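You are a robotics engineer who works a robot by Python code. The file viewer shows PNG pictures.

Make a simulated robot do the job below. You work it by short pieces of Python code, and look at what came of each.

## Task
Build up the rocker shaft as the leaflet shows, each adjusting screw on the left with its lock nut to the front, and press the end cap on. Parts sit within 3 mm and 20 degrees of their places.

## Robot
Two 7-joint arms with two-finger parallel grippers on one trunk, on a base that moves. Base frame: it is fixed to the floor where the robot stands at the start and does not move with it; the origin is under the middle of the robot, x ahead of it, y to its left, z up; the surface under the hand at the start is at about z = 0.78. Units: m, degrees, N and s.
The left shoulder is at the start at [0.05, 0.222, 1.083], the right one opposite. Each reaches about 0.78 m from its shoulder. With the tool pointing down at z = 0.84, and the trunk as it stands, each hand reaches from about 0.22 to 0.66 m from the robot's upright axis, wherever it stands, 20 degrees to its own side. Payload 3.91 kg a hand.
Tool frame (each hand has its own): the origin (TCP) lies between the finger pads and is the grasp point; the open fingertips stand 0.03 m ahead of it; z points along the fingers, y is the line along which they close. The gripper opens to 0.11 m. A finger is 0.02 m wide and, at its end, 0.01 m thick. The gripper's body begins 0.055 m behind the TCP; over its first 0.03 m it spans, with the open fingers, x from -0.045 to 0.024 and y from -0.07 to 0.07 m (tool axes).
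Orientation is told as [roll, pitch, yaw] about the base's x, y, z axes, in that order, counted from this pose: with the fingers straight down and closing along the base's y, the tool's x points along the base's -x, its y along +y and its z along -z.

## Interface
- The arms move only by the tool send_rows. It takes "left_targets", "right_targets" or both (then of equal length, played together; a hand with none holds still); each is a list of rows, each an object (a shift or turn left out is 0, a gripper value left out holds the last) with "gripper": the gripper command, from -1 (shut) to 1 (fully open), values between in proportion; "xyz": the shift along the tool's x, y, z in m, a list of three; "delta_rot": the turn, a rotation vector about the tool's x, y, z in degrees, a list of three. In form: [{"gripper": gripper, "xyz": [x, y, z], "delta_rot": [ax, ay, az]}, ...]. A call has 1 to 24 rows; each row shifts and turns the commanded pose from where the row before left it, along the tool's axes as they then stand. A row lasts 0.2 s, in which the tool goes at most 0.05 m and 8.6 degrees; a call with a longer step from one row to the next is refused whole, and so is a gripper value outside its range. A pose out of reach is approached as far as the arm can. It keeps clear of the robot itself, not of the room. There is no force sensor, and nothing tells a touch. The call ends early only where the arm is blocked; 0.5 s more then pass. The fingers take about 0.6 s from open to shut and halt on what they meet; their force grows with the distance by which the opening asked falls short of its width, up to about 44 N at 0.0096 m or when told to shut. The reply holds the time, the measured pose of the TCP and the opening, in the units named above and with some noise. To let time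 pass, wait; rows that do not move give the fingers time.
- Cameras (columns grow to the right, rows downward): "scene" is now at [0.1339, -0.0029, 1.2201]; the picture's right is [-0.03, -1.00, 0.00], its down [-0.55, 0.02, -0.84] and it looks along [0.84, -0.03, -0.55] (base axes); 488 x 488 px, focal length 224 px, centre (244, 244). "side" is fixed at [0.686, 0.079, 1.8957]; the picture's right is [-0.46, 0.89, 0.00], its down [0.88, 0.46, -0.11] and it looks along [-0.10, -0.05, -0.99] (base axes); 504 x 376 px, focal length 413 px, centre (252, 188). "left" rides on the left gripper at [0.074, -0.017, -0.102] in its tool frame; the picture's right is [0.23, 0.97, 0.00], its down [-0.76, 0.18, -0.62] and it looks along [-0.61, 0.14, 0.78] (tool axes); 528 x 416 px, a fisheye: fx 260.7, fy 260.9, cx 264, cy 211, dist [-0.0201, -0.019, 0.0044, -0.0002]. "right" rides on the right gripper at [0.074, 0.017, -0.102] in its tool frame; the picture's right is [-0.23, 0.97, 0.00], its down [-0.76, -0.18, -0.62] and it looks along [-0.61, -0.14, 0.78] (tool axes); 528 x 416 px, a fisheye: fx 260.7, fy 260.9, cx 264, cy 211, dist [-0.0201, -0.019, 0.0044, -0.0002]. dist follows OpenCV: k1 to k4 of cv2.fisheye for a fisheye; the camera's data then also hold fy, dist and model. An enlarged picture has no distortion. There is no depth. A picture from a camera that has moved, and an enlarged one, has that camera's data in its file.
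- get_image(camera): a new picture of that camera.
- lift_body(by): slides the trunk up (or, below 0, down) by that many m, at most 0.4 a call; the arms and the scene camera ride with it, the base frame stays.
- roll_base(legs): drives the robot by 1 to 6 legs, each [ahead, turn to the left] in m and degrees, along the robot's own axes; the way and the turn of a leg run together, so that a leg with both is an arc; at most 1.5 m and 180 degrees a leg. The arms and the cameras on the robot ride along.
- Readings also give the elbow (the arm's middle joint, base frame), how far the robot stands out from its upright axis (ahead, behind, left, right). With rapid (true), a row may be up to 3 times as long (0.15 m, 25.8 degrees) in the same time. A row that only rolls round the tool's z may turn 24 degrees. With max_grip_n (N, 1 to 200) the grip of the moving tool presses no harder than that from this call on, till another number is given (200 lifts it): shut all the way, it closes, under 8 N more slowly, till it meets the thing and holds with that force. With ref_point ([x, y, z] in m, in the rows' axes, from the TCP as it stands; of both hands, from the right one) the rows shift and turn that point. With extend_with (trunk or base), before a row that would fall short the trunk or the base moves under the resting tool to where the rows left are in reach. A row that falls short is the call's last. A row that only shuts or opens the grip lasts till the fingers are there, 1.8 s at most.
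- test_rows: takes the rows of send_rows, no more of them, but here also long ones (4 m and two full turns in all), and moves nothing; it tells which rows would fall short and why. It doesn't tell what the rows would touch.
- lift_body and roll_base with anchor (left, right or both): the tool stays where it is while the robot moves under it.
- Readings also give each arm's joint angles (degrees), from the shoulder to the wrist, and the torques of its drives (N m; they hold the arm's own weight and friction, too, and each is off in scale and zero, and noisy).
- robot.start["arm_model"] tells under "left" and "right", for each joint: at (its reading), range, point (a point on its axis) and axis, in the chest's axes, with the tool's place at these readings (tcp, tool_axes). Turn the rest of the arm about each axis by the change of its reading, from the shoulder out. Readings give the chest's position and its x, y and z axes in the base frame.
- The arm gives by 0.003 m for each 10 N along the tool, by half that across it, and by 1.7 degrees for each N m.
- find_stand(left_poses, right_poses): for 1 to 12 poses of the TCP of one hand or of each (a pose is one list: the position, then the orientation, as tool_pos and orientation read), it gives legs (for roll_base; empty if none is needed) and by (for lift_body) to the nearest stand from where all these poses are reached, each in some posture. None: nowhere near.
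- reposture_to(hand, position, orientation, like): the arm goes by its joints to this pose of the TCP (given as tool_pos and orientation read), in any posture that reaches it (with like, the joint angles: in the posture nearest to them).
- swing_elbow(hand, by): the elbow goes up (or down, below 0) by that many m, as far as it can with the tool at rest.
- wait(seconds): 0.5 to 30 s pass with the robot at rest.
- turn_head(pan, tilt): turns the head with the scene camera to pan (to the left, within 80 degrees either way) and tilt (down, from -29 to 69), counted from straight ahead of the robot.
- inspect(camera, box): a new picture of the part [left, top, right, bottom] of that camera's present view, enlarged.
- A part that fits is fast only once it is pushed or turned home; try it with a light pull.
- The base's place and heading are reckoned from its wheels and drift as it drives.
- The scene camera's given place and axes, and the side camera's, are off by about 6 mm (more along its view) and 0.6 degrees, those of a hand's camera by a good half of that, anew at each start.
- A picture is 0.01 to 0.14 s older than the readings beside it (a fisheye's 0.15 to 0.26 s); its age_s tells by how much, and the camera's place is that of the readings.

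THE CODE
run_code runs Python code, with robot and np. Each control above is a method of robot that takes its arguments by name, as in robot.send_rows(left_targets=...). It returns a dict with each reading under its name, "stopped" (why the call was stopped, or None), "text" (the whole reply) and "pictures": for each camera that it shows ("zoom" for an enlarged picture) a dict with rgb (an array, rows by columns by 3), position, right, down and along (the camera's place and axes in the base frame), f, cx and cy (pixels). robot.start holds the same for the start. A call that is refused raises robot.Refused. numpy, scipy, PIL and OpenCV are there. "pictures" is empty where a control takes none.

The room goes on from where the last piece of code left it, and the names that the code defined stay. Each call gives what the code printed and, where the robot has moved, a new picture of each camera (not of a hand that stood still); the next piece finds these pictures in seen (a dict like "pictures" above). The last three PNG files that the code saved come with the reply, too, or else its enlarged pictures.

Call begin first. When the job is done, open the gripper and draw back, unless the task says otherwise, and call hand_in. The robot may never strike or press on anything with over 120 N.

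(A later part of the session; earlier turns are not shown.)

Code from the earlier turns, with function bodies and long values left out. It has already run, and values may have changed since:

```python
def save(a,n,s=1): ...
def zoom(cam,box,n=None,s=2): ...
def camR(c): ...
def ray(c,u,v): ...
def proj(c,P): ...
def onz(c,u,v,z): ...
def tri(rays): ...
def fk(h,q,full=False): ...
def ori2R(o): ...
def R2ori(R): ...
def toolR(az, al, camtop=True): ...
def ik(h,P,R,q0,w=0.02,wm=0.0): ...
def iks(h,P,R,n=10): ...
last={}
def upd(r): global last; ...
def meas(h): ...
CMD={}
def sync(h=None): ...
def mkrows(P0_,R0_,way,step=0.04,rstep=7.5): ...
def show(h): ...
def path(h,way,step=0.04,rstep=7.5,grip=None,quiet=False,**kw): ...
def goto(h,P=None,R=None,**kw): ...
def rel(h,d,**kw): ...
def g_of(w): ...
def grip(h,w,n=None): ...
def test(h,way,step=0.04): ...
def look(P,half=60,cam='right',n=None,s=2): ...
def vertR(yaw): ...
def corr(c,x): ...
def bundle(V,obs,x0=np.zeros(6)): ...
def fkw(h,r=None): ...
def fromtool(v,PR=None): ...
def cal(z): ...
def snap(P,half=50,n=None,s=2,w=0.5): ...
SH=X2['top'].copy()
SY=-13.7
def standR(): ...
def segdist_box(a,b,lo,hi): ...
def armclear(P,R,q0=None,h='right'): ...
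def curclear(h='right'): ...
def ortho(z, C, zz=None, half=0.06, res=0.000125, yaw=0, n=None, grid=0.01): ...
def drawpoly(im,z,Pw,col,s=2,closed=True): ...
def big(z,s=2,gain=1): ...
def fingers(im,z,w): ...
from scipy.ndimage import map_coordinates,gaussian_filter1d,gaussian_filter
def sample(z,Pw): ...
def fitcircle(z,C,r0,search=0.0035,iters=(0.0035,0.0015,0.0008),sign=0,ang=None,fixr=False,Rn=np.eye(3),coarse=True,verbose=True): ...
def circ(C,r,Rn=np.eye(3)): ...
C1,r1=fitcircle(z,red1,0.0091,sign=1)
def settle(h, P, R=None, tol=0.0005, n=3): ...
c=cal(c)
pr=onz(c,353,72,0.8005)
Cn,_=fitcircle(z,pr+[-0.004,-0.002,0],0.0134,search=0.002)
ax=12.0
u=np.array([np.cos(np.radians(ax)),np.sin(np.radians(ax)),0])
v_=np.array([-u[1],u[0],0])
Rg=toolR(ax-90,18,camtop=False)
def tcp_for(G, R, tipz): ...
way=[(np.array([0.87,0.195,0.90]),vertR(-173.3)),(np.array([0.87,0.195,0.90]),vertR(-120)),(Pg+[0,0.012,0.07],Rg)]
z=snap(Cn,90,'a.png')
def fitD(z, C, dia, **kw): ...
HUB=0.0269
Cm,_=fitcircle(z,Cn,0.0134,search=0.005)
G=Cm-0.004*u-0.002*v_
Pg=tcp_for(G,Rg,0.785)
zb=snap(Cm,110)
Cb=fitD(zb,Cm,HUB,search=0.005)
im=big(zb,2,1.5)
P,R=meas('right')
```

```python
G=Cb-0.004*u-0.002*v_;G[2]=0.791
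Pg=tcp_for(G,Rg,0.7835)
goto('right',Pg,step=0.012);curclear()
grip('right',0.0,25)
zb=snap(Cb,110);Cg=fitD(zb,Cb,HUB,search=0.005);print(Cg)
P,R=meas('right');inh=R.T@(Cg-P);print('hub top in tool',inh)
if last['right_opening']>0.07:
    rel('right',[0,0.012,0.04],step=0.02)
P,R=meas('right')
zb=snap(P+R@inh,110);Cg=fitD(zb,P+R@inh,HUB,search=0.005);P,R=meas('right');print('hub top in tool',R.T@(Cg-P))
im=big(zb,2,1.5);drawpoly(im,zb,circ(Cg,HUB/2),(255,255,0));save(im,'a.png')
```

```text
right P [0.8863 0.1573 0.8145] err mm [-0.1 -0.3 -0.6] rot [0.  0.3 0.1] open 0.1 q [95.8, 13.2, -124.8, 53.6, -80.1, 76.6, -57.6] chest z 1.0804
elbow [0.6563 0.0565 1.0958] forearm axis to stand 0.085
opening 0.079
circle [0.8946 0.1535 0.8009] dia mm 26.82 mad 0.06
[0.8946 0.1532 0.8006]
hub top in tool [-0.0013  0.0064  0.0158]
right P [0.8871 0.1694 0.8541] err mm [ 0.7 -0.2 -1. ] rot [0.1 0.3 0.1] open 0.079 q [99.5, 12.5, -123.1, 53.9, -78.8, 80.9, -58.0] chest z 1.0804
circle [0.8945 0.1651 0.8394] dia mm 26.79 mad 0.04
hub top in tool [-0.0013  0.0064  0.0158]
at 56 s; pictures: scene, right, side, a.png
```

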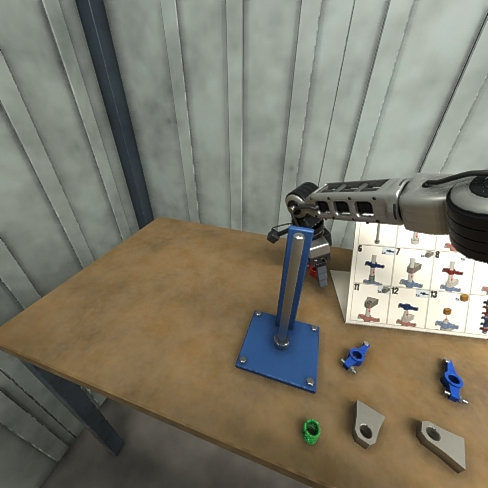

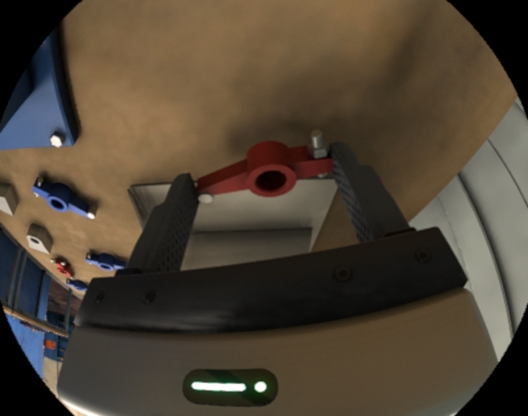

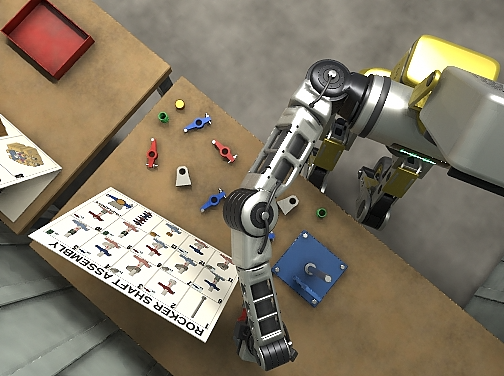

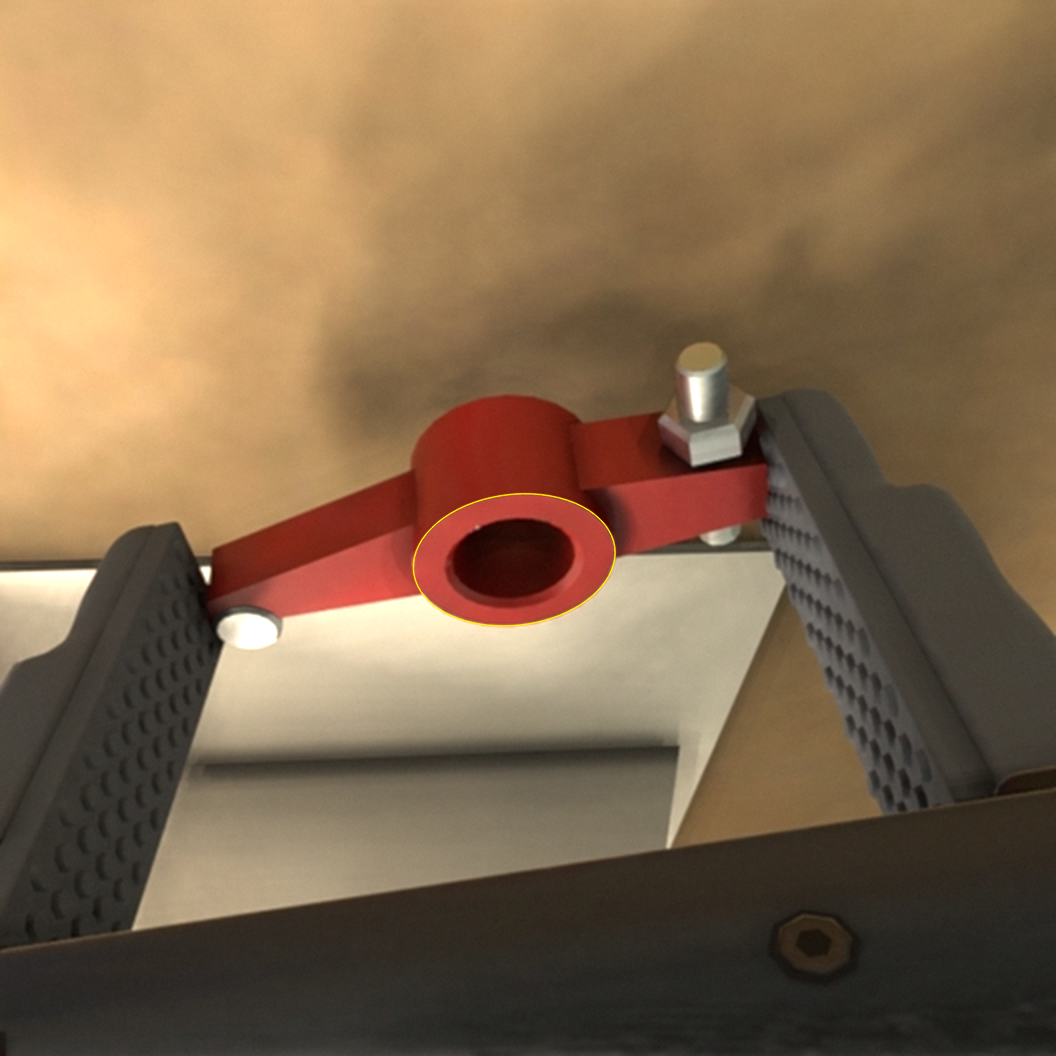

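```python
way=[(np.array([0.872,0.182,0.90]),Rg),(np.array([0.85,0.18,1.14]),Rg),(np.array([0.74,0.10,1.14]),Rg)]
test('right',way)
path('right',way,step=0.03);curclear()
q=np.array(last['right_joint angles'])
for sx,sy in ((0.48,0.04),(0.5,0.08)):
    print('shaft at',sx,sy)
    for nm,P,R,q0 in [('rock top',[sx,sy,1.08],toolR(90,52),[100,11,-78,69,-58,62,-34]),('rock low',[sx,sy,0.82],toolR(90,52),[89,10,-114,70,-30,30,-69]),
               ('stage',[sx-0.125,sy+0.07,0.79],toolR(90,52),[89,10,-114,70,-30,30,-69]),
               ('ped top',[sx,sy,1.08],toolR(0,52),[105,-10,-79,80,51,-98,-96]),('ped low',[sx,sy,0.84],toolR(0,52),[58,-9,-82,82,5,-92,-98]),
               ('ped top',[sx,sy,1.08],toolR(0,52),[123,-9,-98,81,-107,82,92]),('ped low',[sx,sy,0.84],toolR(0,52),[86,-12,-110,82,-143,81,109]),
               ('red2',[sx+0.04,sy-0.52,0.79],vertR(0),[100,30,-120,60,-60,70,-60]),('sprA',[sx-0.058,sy-0.568,0.79],vertR(0),[100,30,-120,60,-60,70,-60])]:
        qq,e=ik('right',np.array(P)-[0,0,1.083]-0.02*R[:,2],R,np.array(q0,float),w=0.02,wm=0.5)
        print(nm,np.round(qq),round(e,1),fk('right',qq,True)[2][3]+[0,0,1.083])
```

```text
every row is in reach
right P [0.738  0.1014 1.1425] err mm [-2.   1.4  2.5] rot [ 0.1  0.  -0.3] open 0.079 q [142.6, 34.0, -119.4, 88.8, -63.0, 107.1, -52.8] chest z 1.0823
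elbow [ 0.538  -0.0564  1.2784] forearm axis to stand 0.277
shaft at 0.48 0.04
rock top [ 97.  28. -76.  85. -58.  63. -34.] 0.0 [ 0.3184 -0.3472  1.1193]
rock low [ 78.  29. -98.  84. -55.  37. -60.] 0.0 [ 0.3137 -0.349   1.0248]
stage [  73.   25. -103.  106. -102.   24.  -11.] 0.0 [ 0.3144 -0.3305  0.9971]
ped top [122.   9. -97. 104.  69. -86. -83.] 0.0 [ 0.3022 -0.2467  1.2403]
ped low [ 73.   9. -96. 105.  20. -94. -82.] 0.0 [ 0.3336 -0.247   0.9939]
ped top [ 126.    8. -100.  104. -108.   82.   98.] 0.0 [ 0.2923 -0.2442  1.2556]
ped low [  93.    3. -115.  105. -144.   84.  116.] 0.0 [ 0.3482 -0.2203  1.0898]
red2 [  85.   58. -100.   63.  -90.   75. -170.] 23.4 [ 0.2246 -0.4634  1.065 ]
sprA [  97.   76. -115.   82.  -90.   72. -170.] 22.9 [ 0.1393 -0.5068  1.0852]
shaft at 0.5 0.08
rock top [ 97.  20. -77.  76. -58.  63. -36.] 0.0 [ 0.3334 -0.3055  1.1246]
rock low [  82.   20. -103.   75.  -46.   35.  -64.] 0.0 [ 0.3332 -0.3041  1.0371]
stage [  79.   15. -109.   97.  -93.   19.  -13.] 0.0 [ 0.3354 -0.2827  1.021 ]
ped top [120.   1. -96.  93.  67. -85. -86.] 0.0 [ 0.31   -0.207   1.2284]
ped low [ 70.   1. -91.  94.  18. -92. -88.] 0.0 [ 0.329  -0.2085  0.9784]
ped top [ 124.    0. -100.   93. -109.   81.   95.] 0.0 [ 0.2993 -0.2043  1.2459]
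ped low [  91.   -3. -112.   94. -143.   81.  112.] 0.0 [ 0.3462 -0.1867  1.0795]
red2 [  83.   52.  -96.   59.  -90.   77. -170.] 13.7 [ 0.2479 -0.4439  1.0578]
sprA [  87.   72. -101.   80.  -90.   75. -170.] 8.3 [ 0.1601 -0.4992  1.0725]
at 60 s; pictures: scene, right, side
```

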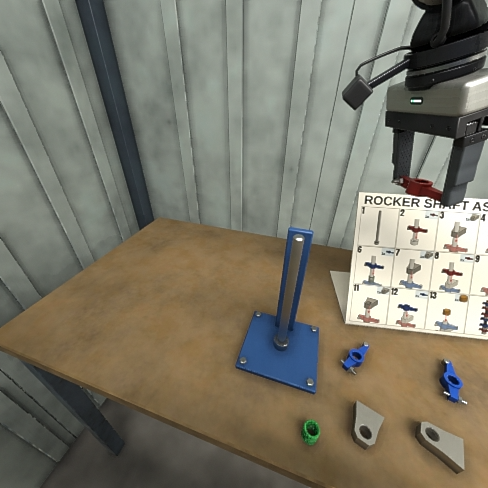

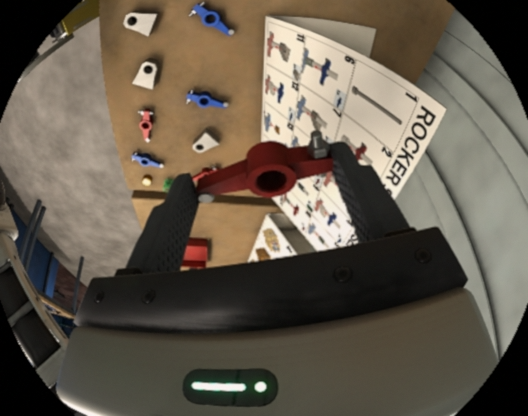

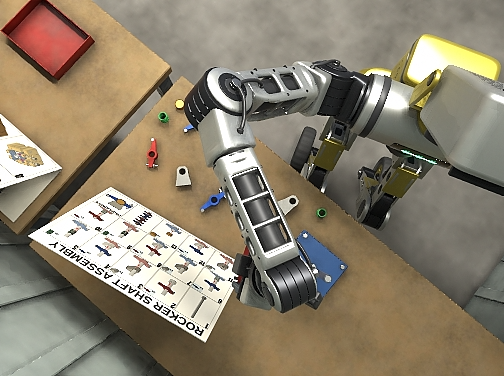

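```python
r=upd(robot.roll_base(legs=[[0,-19.8],[-0.07,0]]))
upd(robot.wait(seconds=2))
r=upd(robot.turn_head(pan=0,tilt=35))
print(r['text']);sync()
```

```text
time_s: 65.6
left_tool_pos: [0.5237, 0.7282, 1.1925]
left_orientation: [-0.2, -0.1, 16.3]
left_opening: 0.1099
left_joint angles: [36.8, 132.6, -12.2, 95.3, 129.8, -114.0, 25.5]
left_joint torques: [0.79, 7.77, 4.59, -2.93, -0.1, 0.01, 0.0]
left_elbow: [0.2679, 0.7533, 1.2524]
right_tool_pos: [0.5744, -0.0245, 1.1424]
right_orientation: [0.0, -17.9, -98.1]
right_opening: 0.079
right_joint angles: [142.5, 34.0, -119.4, 88.7, -63.0, 107.1, -52.8]
right_joint torques: [11.8, -2.99, 6.11, -3.12, -0.29, 0.29, -0.12]
right_elbow: [0.3301, -0.1028, 1.2803]
trunk travel left (down, up): [-0.324, 0.158]
robot x, y, heading: [0.2124, 0.3107, -13.6]
stands out: [0.486, 0.293, 0.546, 0.448]
chest position: [0.214, 0.3099, 1.0815]
chest axes: [[0.9717, -0.2363, -0.0001], [0.2363, 0.9717, 0.0], [0.0001, -0.0001, 1.0]]
head pan, tilt: [0.0, 34.9]
at 66 s; pictures: scene, right, left, side
```

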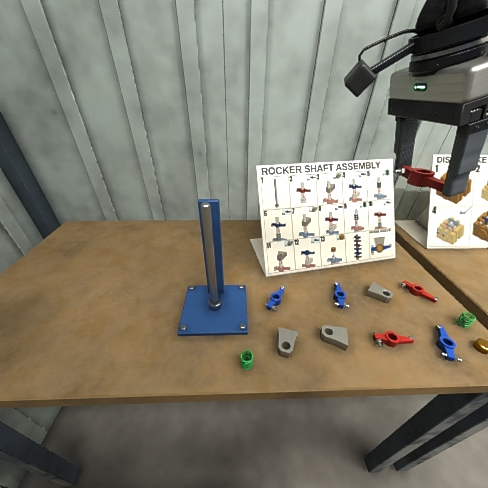

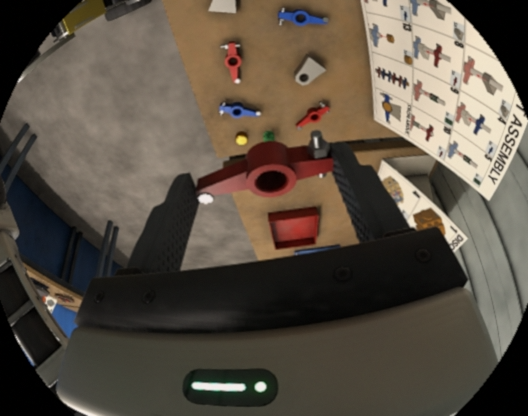

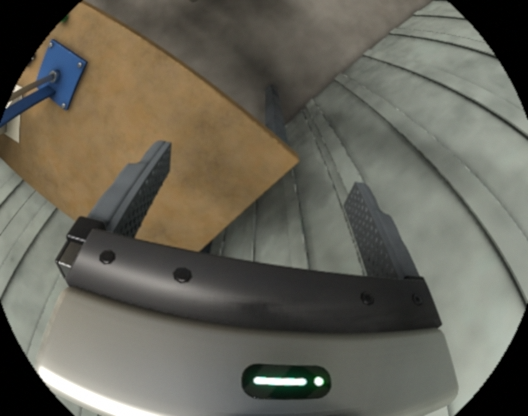

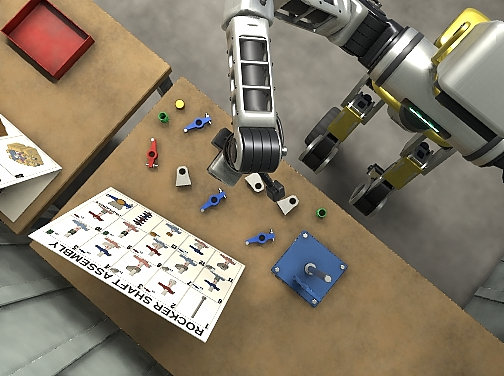

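```python
def W(x,y,z): # stand frame (origin on the shaft axis) to base
    return np.array([SH[0],SH[1],0])+standR()@np.array([x,y,z])
def Sx(P): return standR().T@(np.array(P)-np.array([SH[0],SH[1],0]))
Rs=toolR(SY,18,camtop=False)
def tcp_of(C,R,inh): return np.array(C)-R@inh
STG=(-0.122,0.07)
way=[(tcp_of(W(-0.12,-0.15,1.05),Rs,inh),Rs),(tcp_of(W(*STG,0.95),Rs,inh),Rs),(tcp_of(W(*STG,0.86),Rs,inh),Rs)]
test('right',way+[(tcp_of(W(*STG,0.80),Rs,inh),Rs)])
path('right',way,step=0.035);curclear()
zb=snap(W(0,0,0.8),150,'a.png')
```

```text
every row is in reach
right P [0.5891 0.3465 0.875 ] err mm [ 1.1 -3.6  0.4] rot [0.3 0.  0.1] open 0.079 q [113.4, -14.1, -113.5, 94.7, -86.5, 64.6, -73.0] chest z 1.0818
elbow [0.49   0.1076 1.1885] forearm axis to stand 0.175
at 71 s; pictures: scene, right, side, a.png
```

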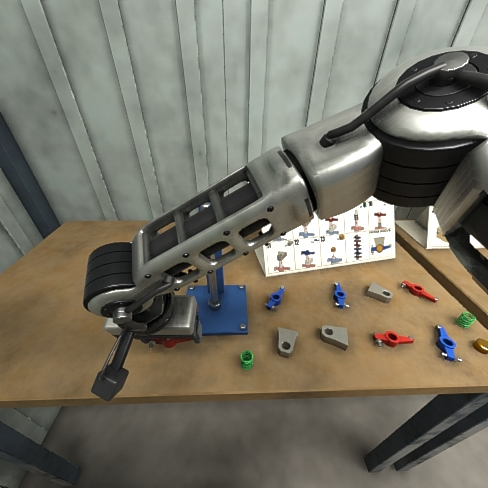

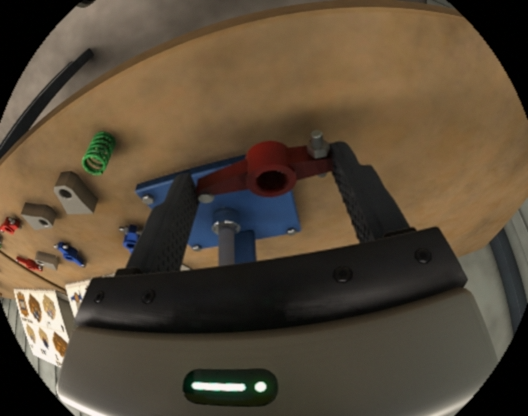

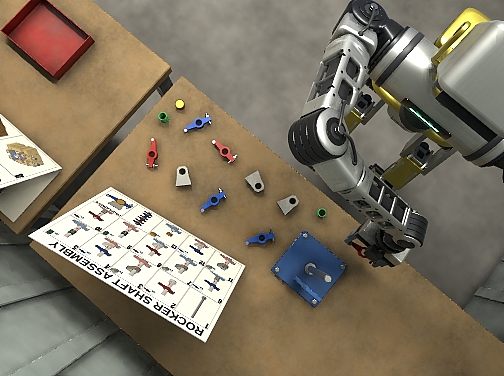

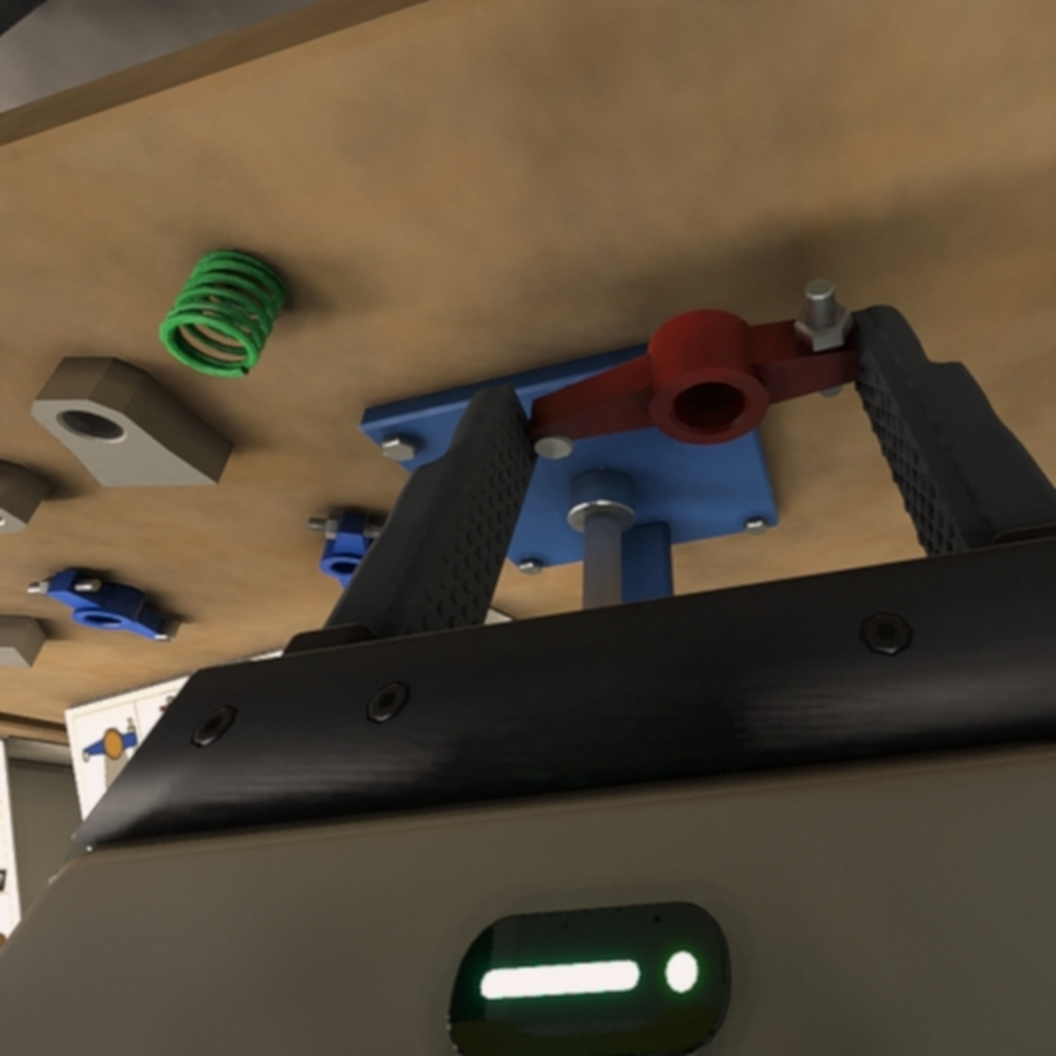

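```python
for k,uv in (('b_fr',(398,451)),('b_br',(531,569)),('b_bl',(756,528))): print(k,Sx(onz(zb,uv[0]/2,uv[1]/2,0.7995)))
goto('right',tcp_of(W(*STG,0.812),Rs,inh),step=0.02)
goto('right',tcp_of(W(*STG,0.8000),Rs,inh),step=0.005)
grip('right',0.097)
rel('right',[0,0,0.06],step=0.02)
zb=snap(W(*STG,0.80),80,'a.png')
Cs=fitD(zb,W(*STG,0.8005),HUB,search=0.006);print(Cs,Sx(Cs))
```

```text
b_fr [-0.0616 -0.0649  0.7995]
b_br [ 0.0538 -0.0638  0.7995]
b_bl [0.0536 0.0613 0.7995]
right P [0.5888 0.3476 0.8267] err mm [ 0.8 -2.5  0.1] rot [ 0.1 -0.   0. ] open 0.079 q [105.1, -15.4, -116.4, 92.7, -94.3, 64.6, -70.2] chest z 1.0815
right P [0.5898 0.3497 0.8146] err mm [ 1.8 -0.4 -0. ] rot [-0. -0.  0.] open 0.079 q [100.4, -15.0, -115.2, 91.6, -98.6, 67.2, -70.0] chest z 1.0832
opening 0.0969
right P [0.5906 0.3502 0.8735] err mm [ 2.6  0.1 -1.1] rot [ 0.   0.1 -0.1] open 0.0969 q [106.4, -12.5, -108.5, 93.4, -92.8, 71.9, -73.3] chest z 1.083
circle [0.5962 0.3542 0.8005] dia mm 26.84 mad 0.03
[0.5964 0.3542 0.8002] [-0.1209  0.0695  0.8002]
at 75 s; pictures: scene, right, side, a.png
```

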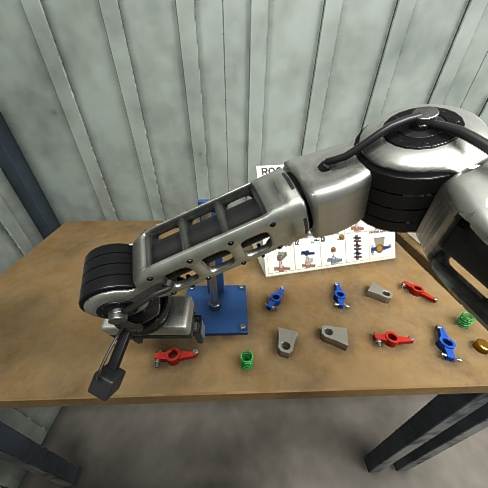

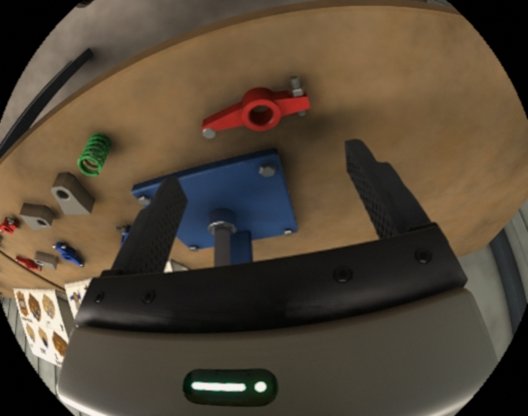

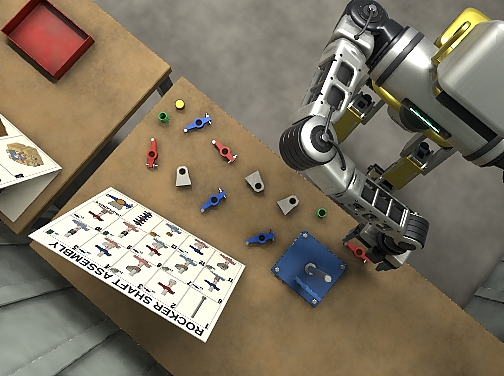

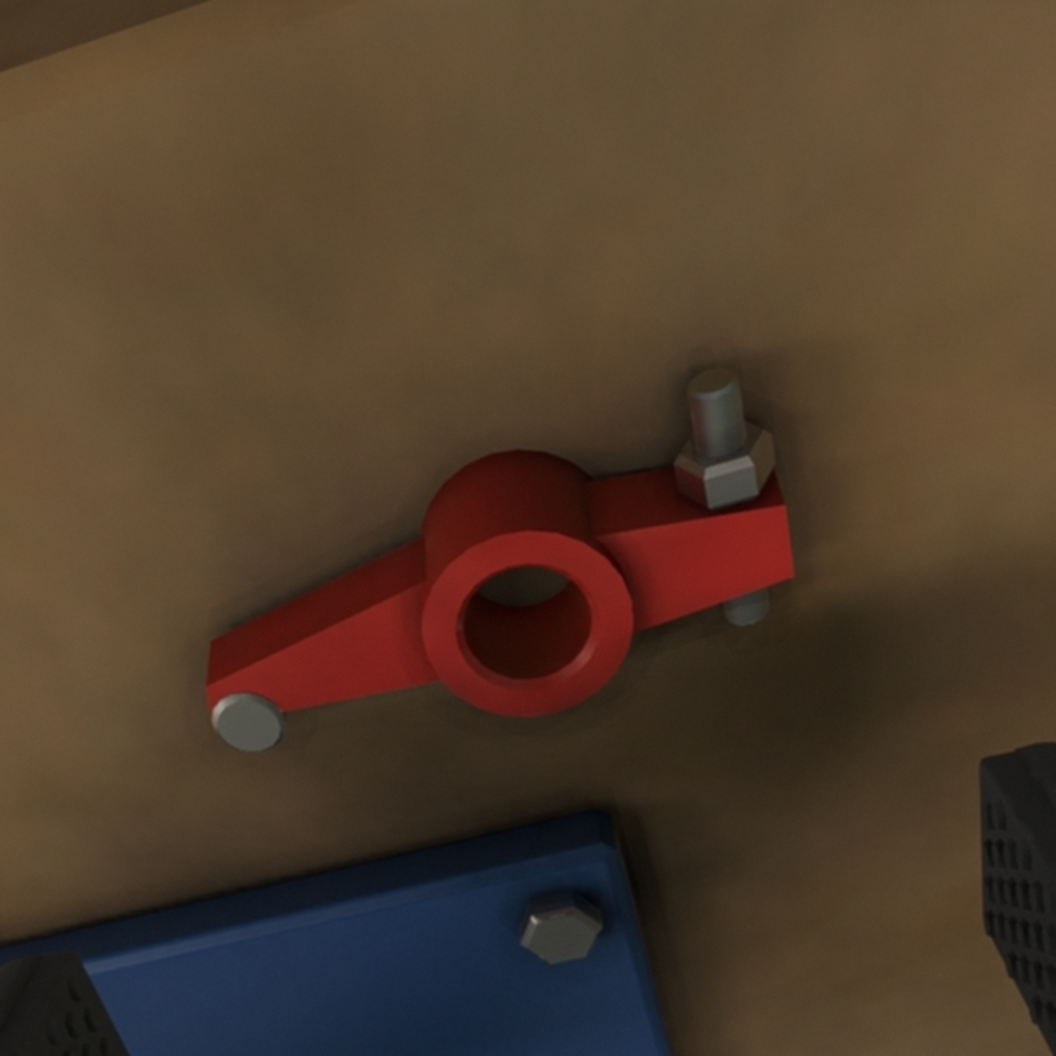

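```python
AL=52
def Rrock(d=0): return toolR(SY+90+d,AL)
INH=np.array([0.0022,0,0.018])
Rr=Rrock()
way=[(W(-0.135,0.0,0.96),CMD['right'][1]),(W(-0.135,-0.10,1.02),vertR(SY-50)),(W(-0.10,-0.10,1.10),Rr),(tcp_of(W(0,-0.01,1.105),Rr,INH),Rr)]
test('right',way)
path('right',way,grip=g_of(0.036));curclear()
za=snap(W(0.015,0,1.055),70,'a.png')
Ct,rt=fitcircle(za,SH,0.006,search=0.006);print(Sx(Ct))
ortho(za,W(0.02,0,1.0546),yaw=SY,half=0.045,res=0.0001,n='b.png');
```

```text
every row is in reach
right P [0.6942 0.2348 1.114 ] err mm [ 2.8  1.6 -0.3] rot [-0.  -0.1  0.4] open 0.0363 q [106.9, 25.6, -86.8, 80.4, -46.3, 59.7, -38.7] chest z 1.083
elbow [ 0.4404 -0.0887  1.1643] forearm axis to stand 0.232
circle [0.6957 0.2576 1.0546] dia mm 12.04 mad 0.02
[-0.0016 -0.0008  1.0546]
at 81 s; pictures: scene, right, side, a.png, b.png
```

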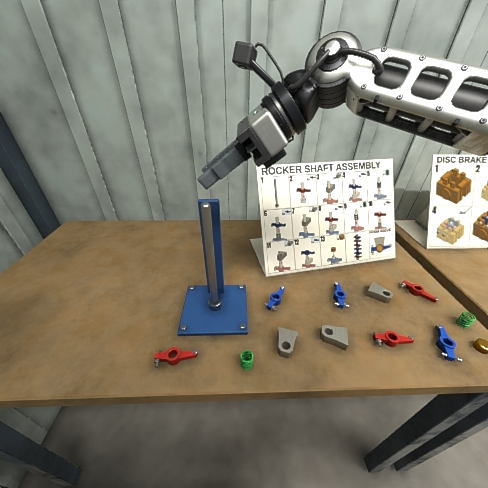

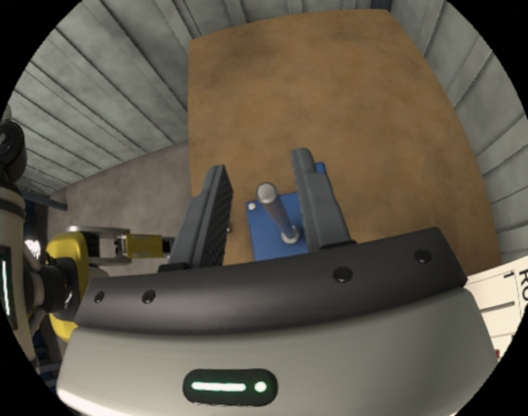

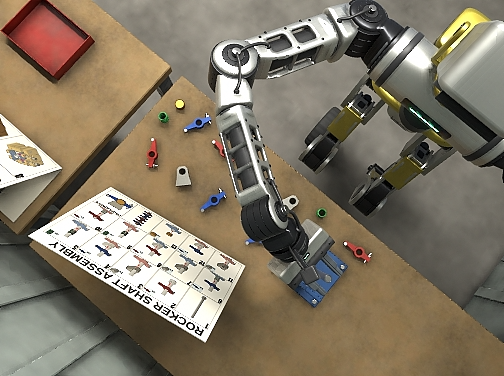

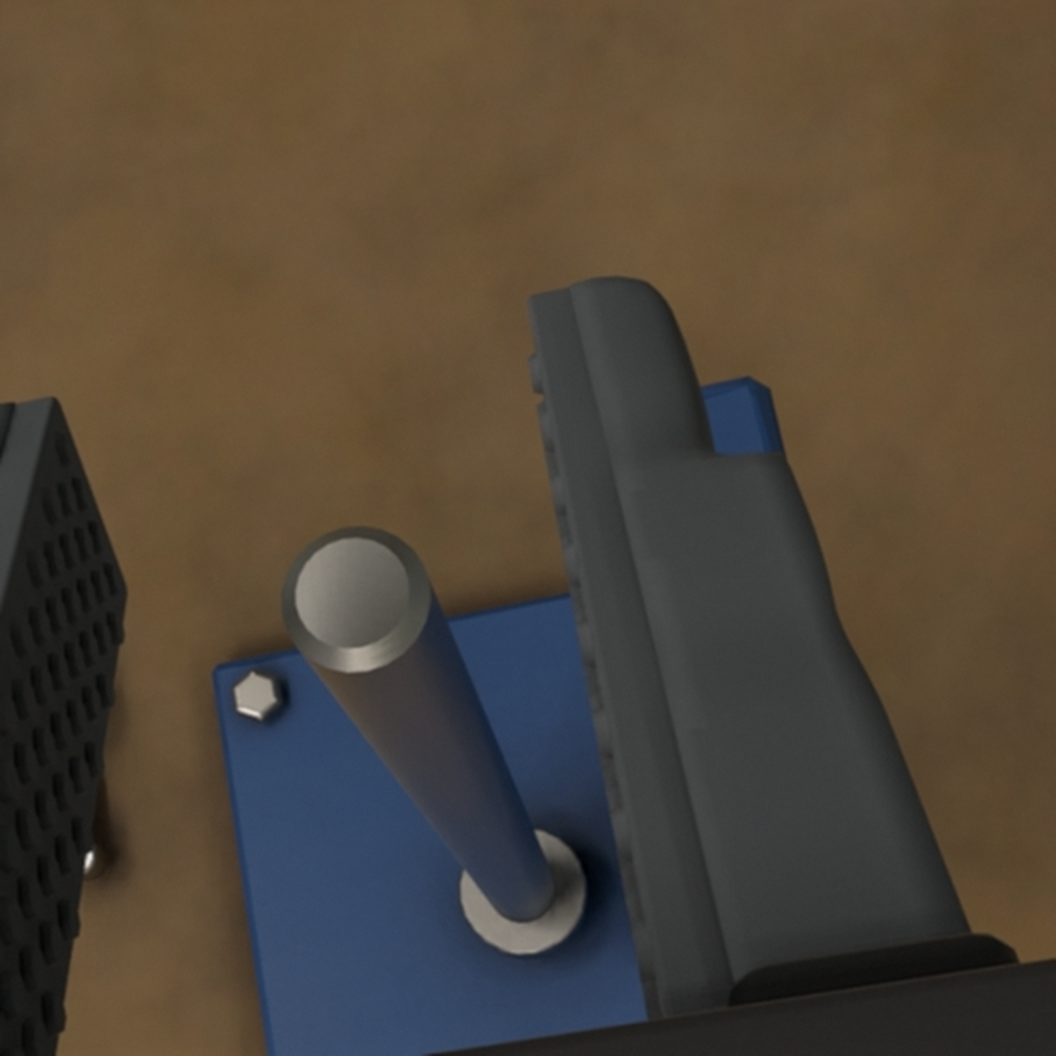

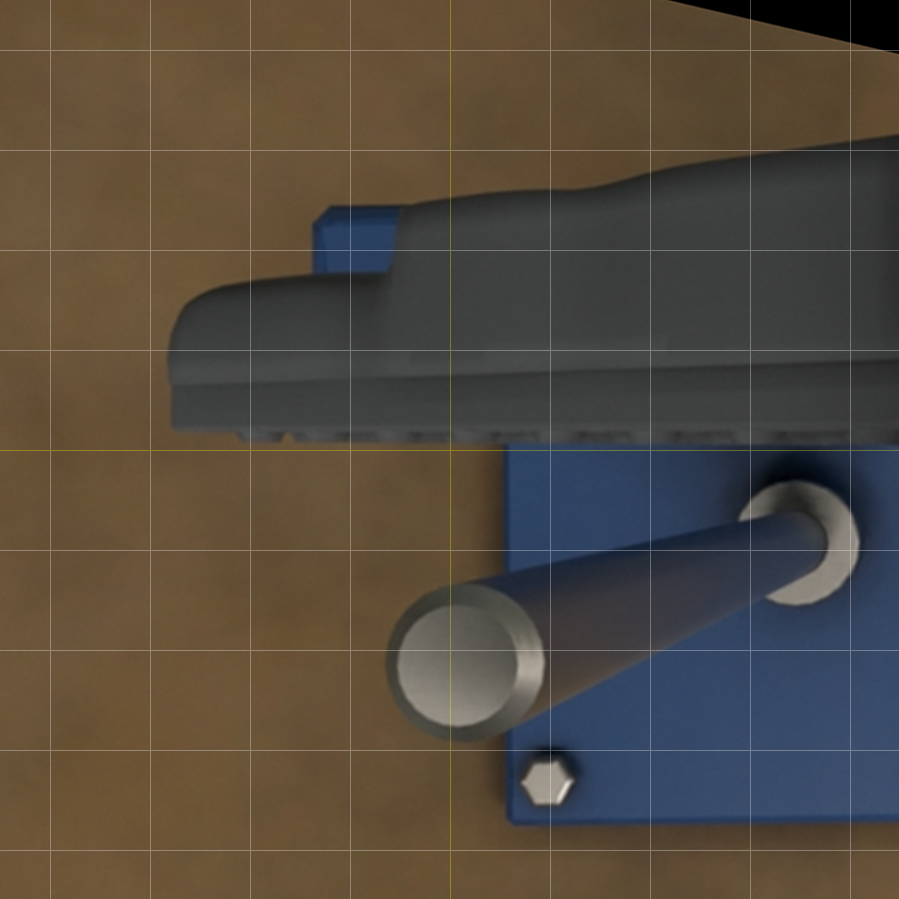

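```python
grip('right',0.11)
Vs=[]
goto('right',tcp_of(W(0.015,-0.01,1.105),Rr,INH))
Vs.append(snap(W(0.02,0,1.055),65,'a.png'))
Rp=toolR(SY,AL)
way=[(tcp_of(W(0.0,0.0,1.12),toolR(SY+45,AL),INH),toolR(SY+45,AL)),(tcp_of(W(0.0,0.0,1.11),Rp,INH),Rp)]
test('right',way)
path('right',way);curclear()
Vs.append(snap(W(0.02,0,1.055),65,'b.png'))
for v in Vs: Ct,rt=fitcircle(v,SH,0.006,search=0.006);print(Sx(Ct))
ortho(Vs[0],W(0.02,0,1.0546),yaw=SY,half=0.045,res=0.0001,n='c.png');
```

```text
opening 0.1101
right P [0.7073 0.229  1.1146] err mm [ 1.4 -0.6  0.3] rot [-0.  -0.1  0.1] open 0.1101 q [106.0, 23.9, -86.4, 75.8, -46.0, 61.5, -41.1] chest z 1.083
every row is in reach
right P [0.682  0.2607 1.1177] err mm [-0.3 -1.  -1.6] rot [-0.  -0.2  0.1] open 0.1101 q [151.0, -4.6, -121.1, 96.3, -83.5, 57.7, 96.5] chest z 1.0831
elbow [0.367  0.0849 1.3343] forearm axis to stand 0.239
circle [0.6936 0.2575 1.0546] dia mm 12.20 mad 0.02
[-0.0036 -0.0014  1.0546]
circle [0.6929 0.2585 1.0546] dia mm 11.83 mad 0.02
[-0.0045 -0.0006  1.0546]
at 86 s; pictures: scene, right, side, a.png, b.png, c.png
```

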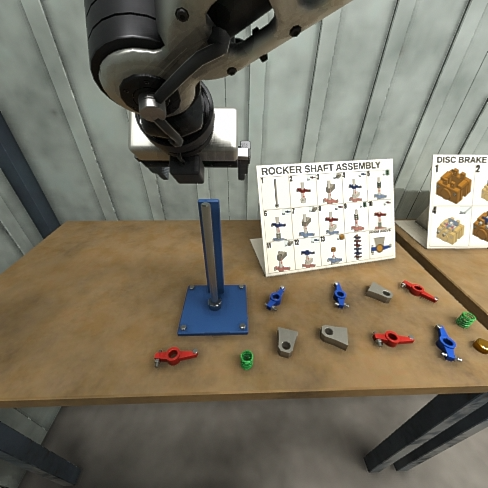

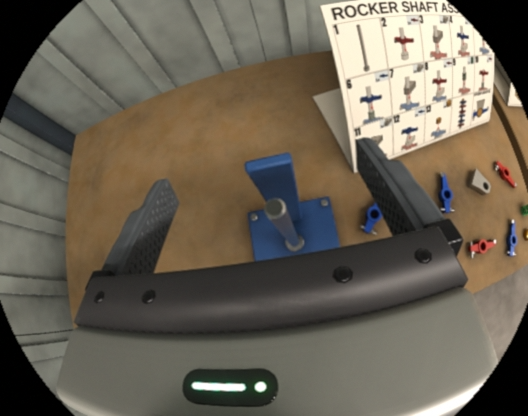

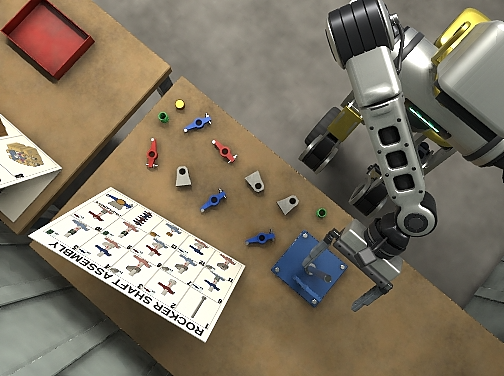

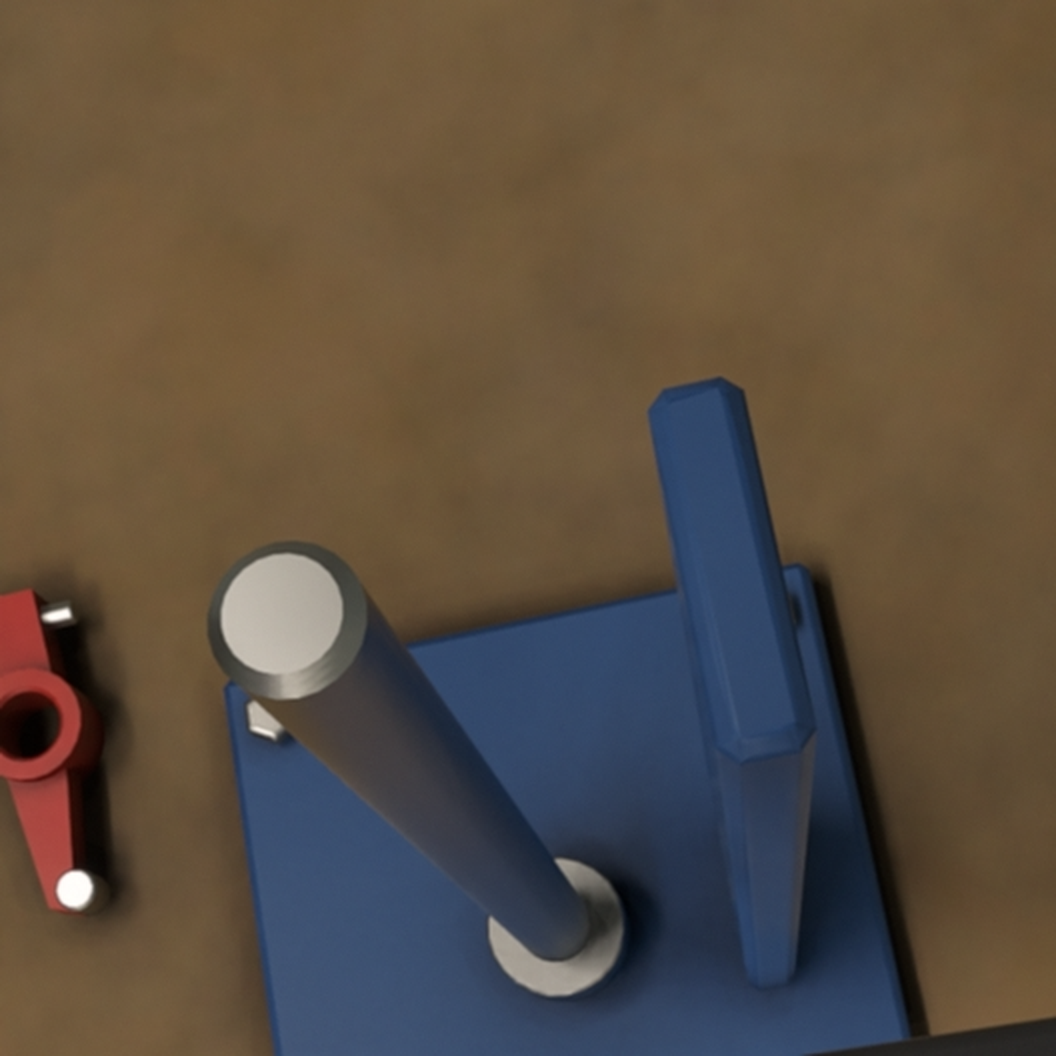

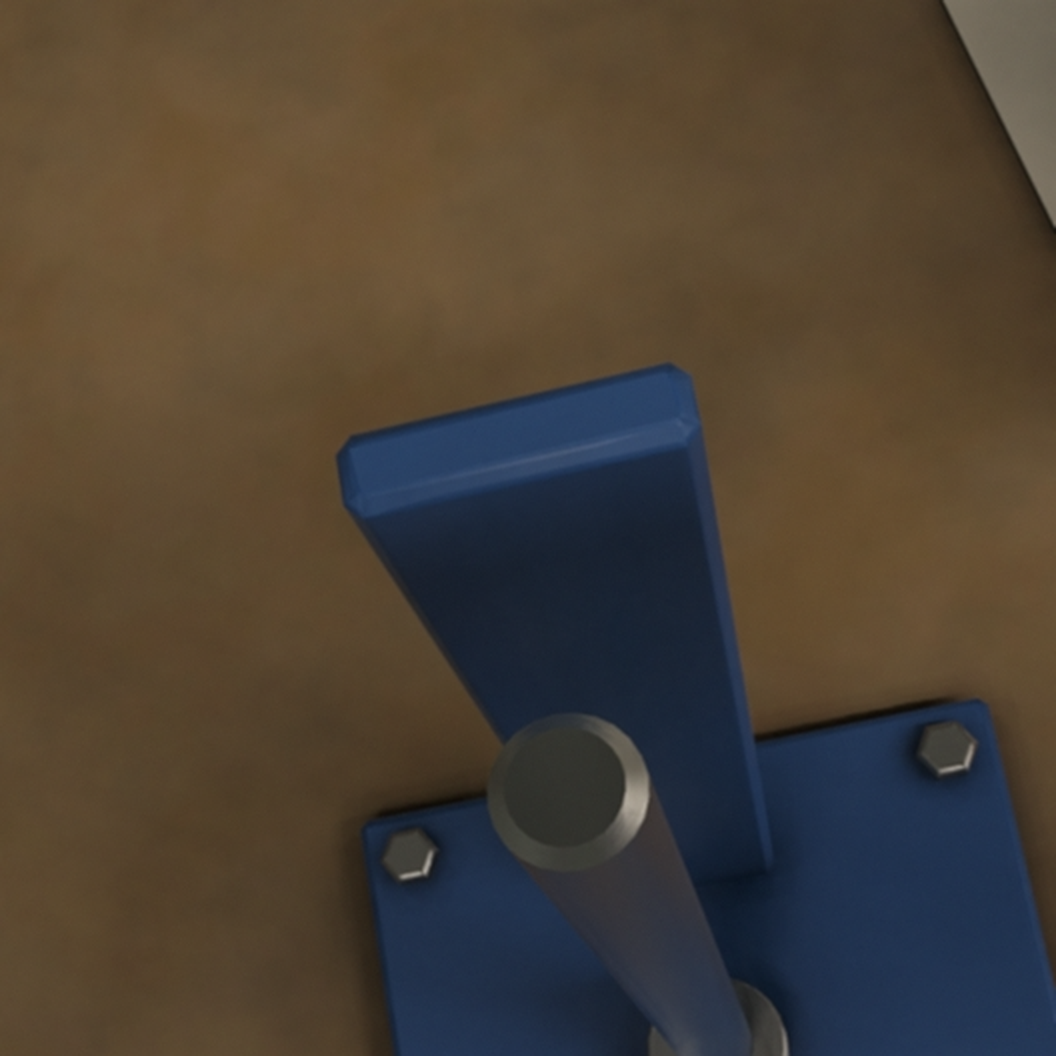

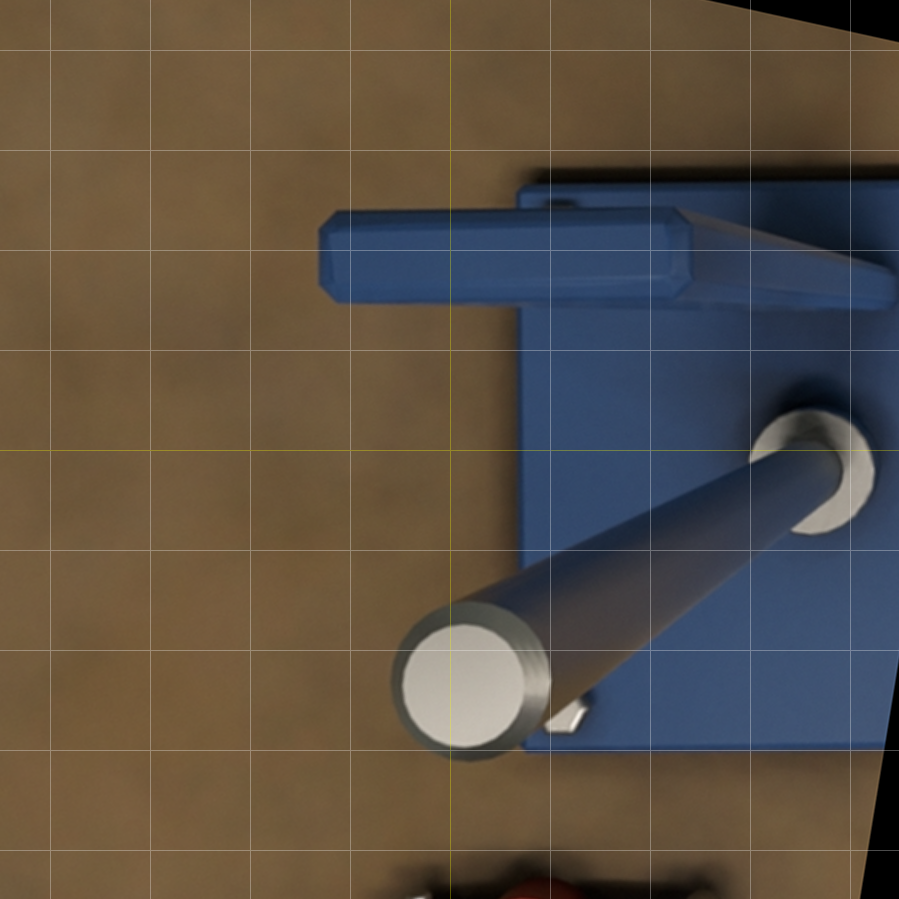

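```python
SH=np.array([0.6941,0.2579,1.0546]);SY=-13.1
Rr=Rrock()
way=[(tcp_of(W(0.0,0.0,1.12),toolR(SY+45,AL),INH),toolR(SY+45,AL)),(tcp_of(W(0.0,0.0,1.09),Rr,INH),Rr)]
path('right',way,grip=g_of(0.033));curclear()
def hubpt():
    P,R=meas('right');return P+R@INH
def fitshaft(z,C,z0,z1,r=0.008,w=0.003,n=None):
    # vertical cylinder from its two outline edges between heights z0 and z1
    C=np.array(C[:2],float);zs=np.linspace(z0,z1,40);o=z['position']
    def sides(C):
        d=C-o[:2];D=np.linalg.norm(d);a=np.arctan2(d[1],d[0]);return a,D,np.arcsin(r/D)
    a,D,h=sides(C);res=[]
    offs=np.linspace(-w,w,81)/D
    for sg in (1,-1):
        def pts(da):
            an=a+sg*h+offs+da
            return np.stack(np.broadcast_arrays(o[0]+D*np.cos(an)[None],o[1]+D*np.sin(an)[None],zs[:,None]),-1).reshape(-1,3)
        G=np.linalg.norm(sample(z,pts(0.00015/D))-sample(z,pts(-0.00015/D)),axis=1).reshape(len(zs),-1)
        g=gaussian_filter1d(np.sqrt(G).mean(0),1);res.append(a+sg*h+offs[g.argmax()])
    a=np.mean(res);D=r/np.sin((res[0]-res[1])/2)
    C=o[:2]+D*np.array([np.cos(a),np.sin(a)])
    if n:
        im=big(z,2,1.3)
        for an in res: drawpoly(im,z,[[o[0]+D*np.cos(an),o[1]+D*np.sin(an),zz] for zz in (z0,z1)],(255,255,0),closed=False)
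        save(im,n)
    return C
for i,zz in enumerate((1.075,1.03,0.98)):
    goto('right',tcp_of(W(0,0,zz),Rr,INH),step=0.02)
    hp=hubpt();z=snap(hp,70)
    C=fitshaft(z,SH,zz-0.06,min(zz+0.01,1.05),n='abc'[i]+'.png')
    hp=hubpt();print(zz,'shaft by reading',Sx(np.r_[C,0])[:2]*1000,'shaft-hand mm',(Sx(np.r_[C,0])-Sx(hp))[:2]*1000)
    if i==0: print(Sx(fitcircle(z,SH,0.006,search=0.005)[0]))
```

```text
right P [0.6912 0.2416 1.0992] err mm [ 0.6 -1.2 -0.1] rot [-0.1 -0.1  0. ] open 0.0346 q [104.7, 25.4, -86.2, 82.4, -48.6, 58.0, -37.8] chest z 1.0832
elbow [ 0.4419 -0.0865  1.152 ] forearm axis to stand 0.216
right P [0.6909 0.242  1.0839] err mm [ 0.3 -0.8 -0.4] rot [-0.  -0.1  0.1] open 0.0336 q [103.1, 26.1, -86.8, 83.7, -49.5, 56.5, -38.2] chest z 1.0832
1.075 shaft by reading [ 0.7259 -0.5396] shaft-hand mm [0.305  0.2533]
circle [0.6949 0.2573 1.0546] dia mm 12.08 mad 0.02
[ 0.0009 -0.0004  1.0546]
right P [0.6914 0.2413 1.0393] err mm [ 0.8 -1.5 -0. ] rot [-0.  -0.1  0. ] open 0.0334 q [99.5, 27.2, -89.8, 86.8, -51.1, 51.4, -40.4] chest z 1.0835
1.03 shaft by reading [ 2.0101 -1.6574] shaft-hand mm [ 0.8938 -0.1986]
right P [0.6914 0.2395 0.9888] err mm [ 0.8 -3.3 -0.5] rot [-0.  -0.1  0. ] open 0.0334 q [94.3, 28.0, -91.5, 88.4, -54.0, 47.4, -42.8] chest z 1.0835
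0.98 shaft by reading [ 2.272  -2.1439] shaft-hand mm [0.5461 0.6105]
at 94 s; pictures: scene, right, side, a.png, b.png, c.png
```

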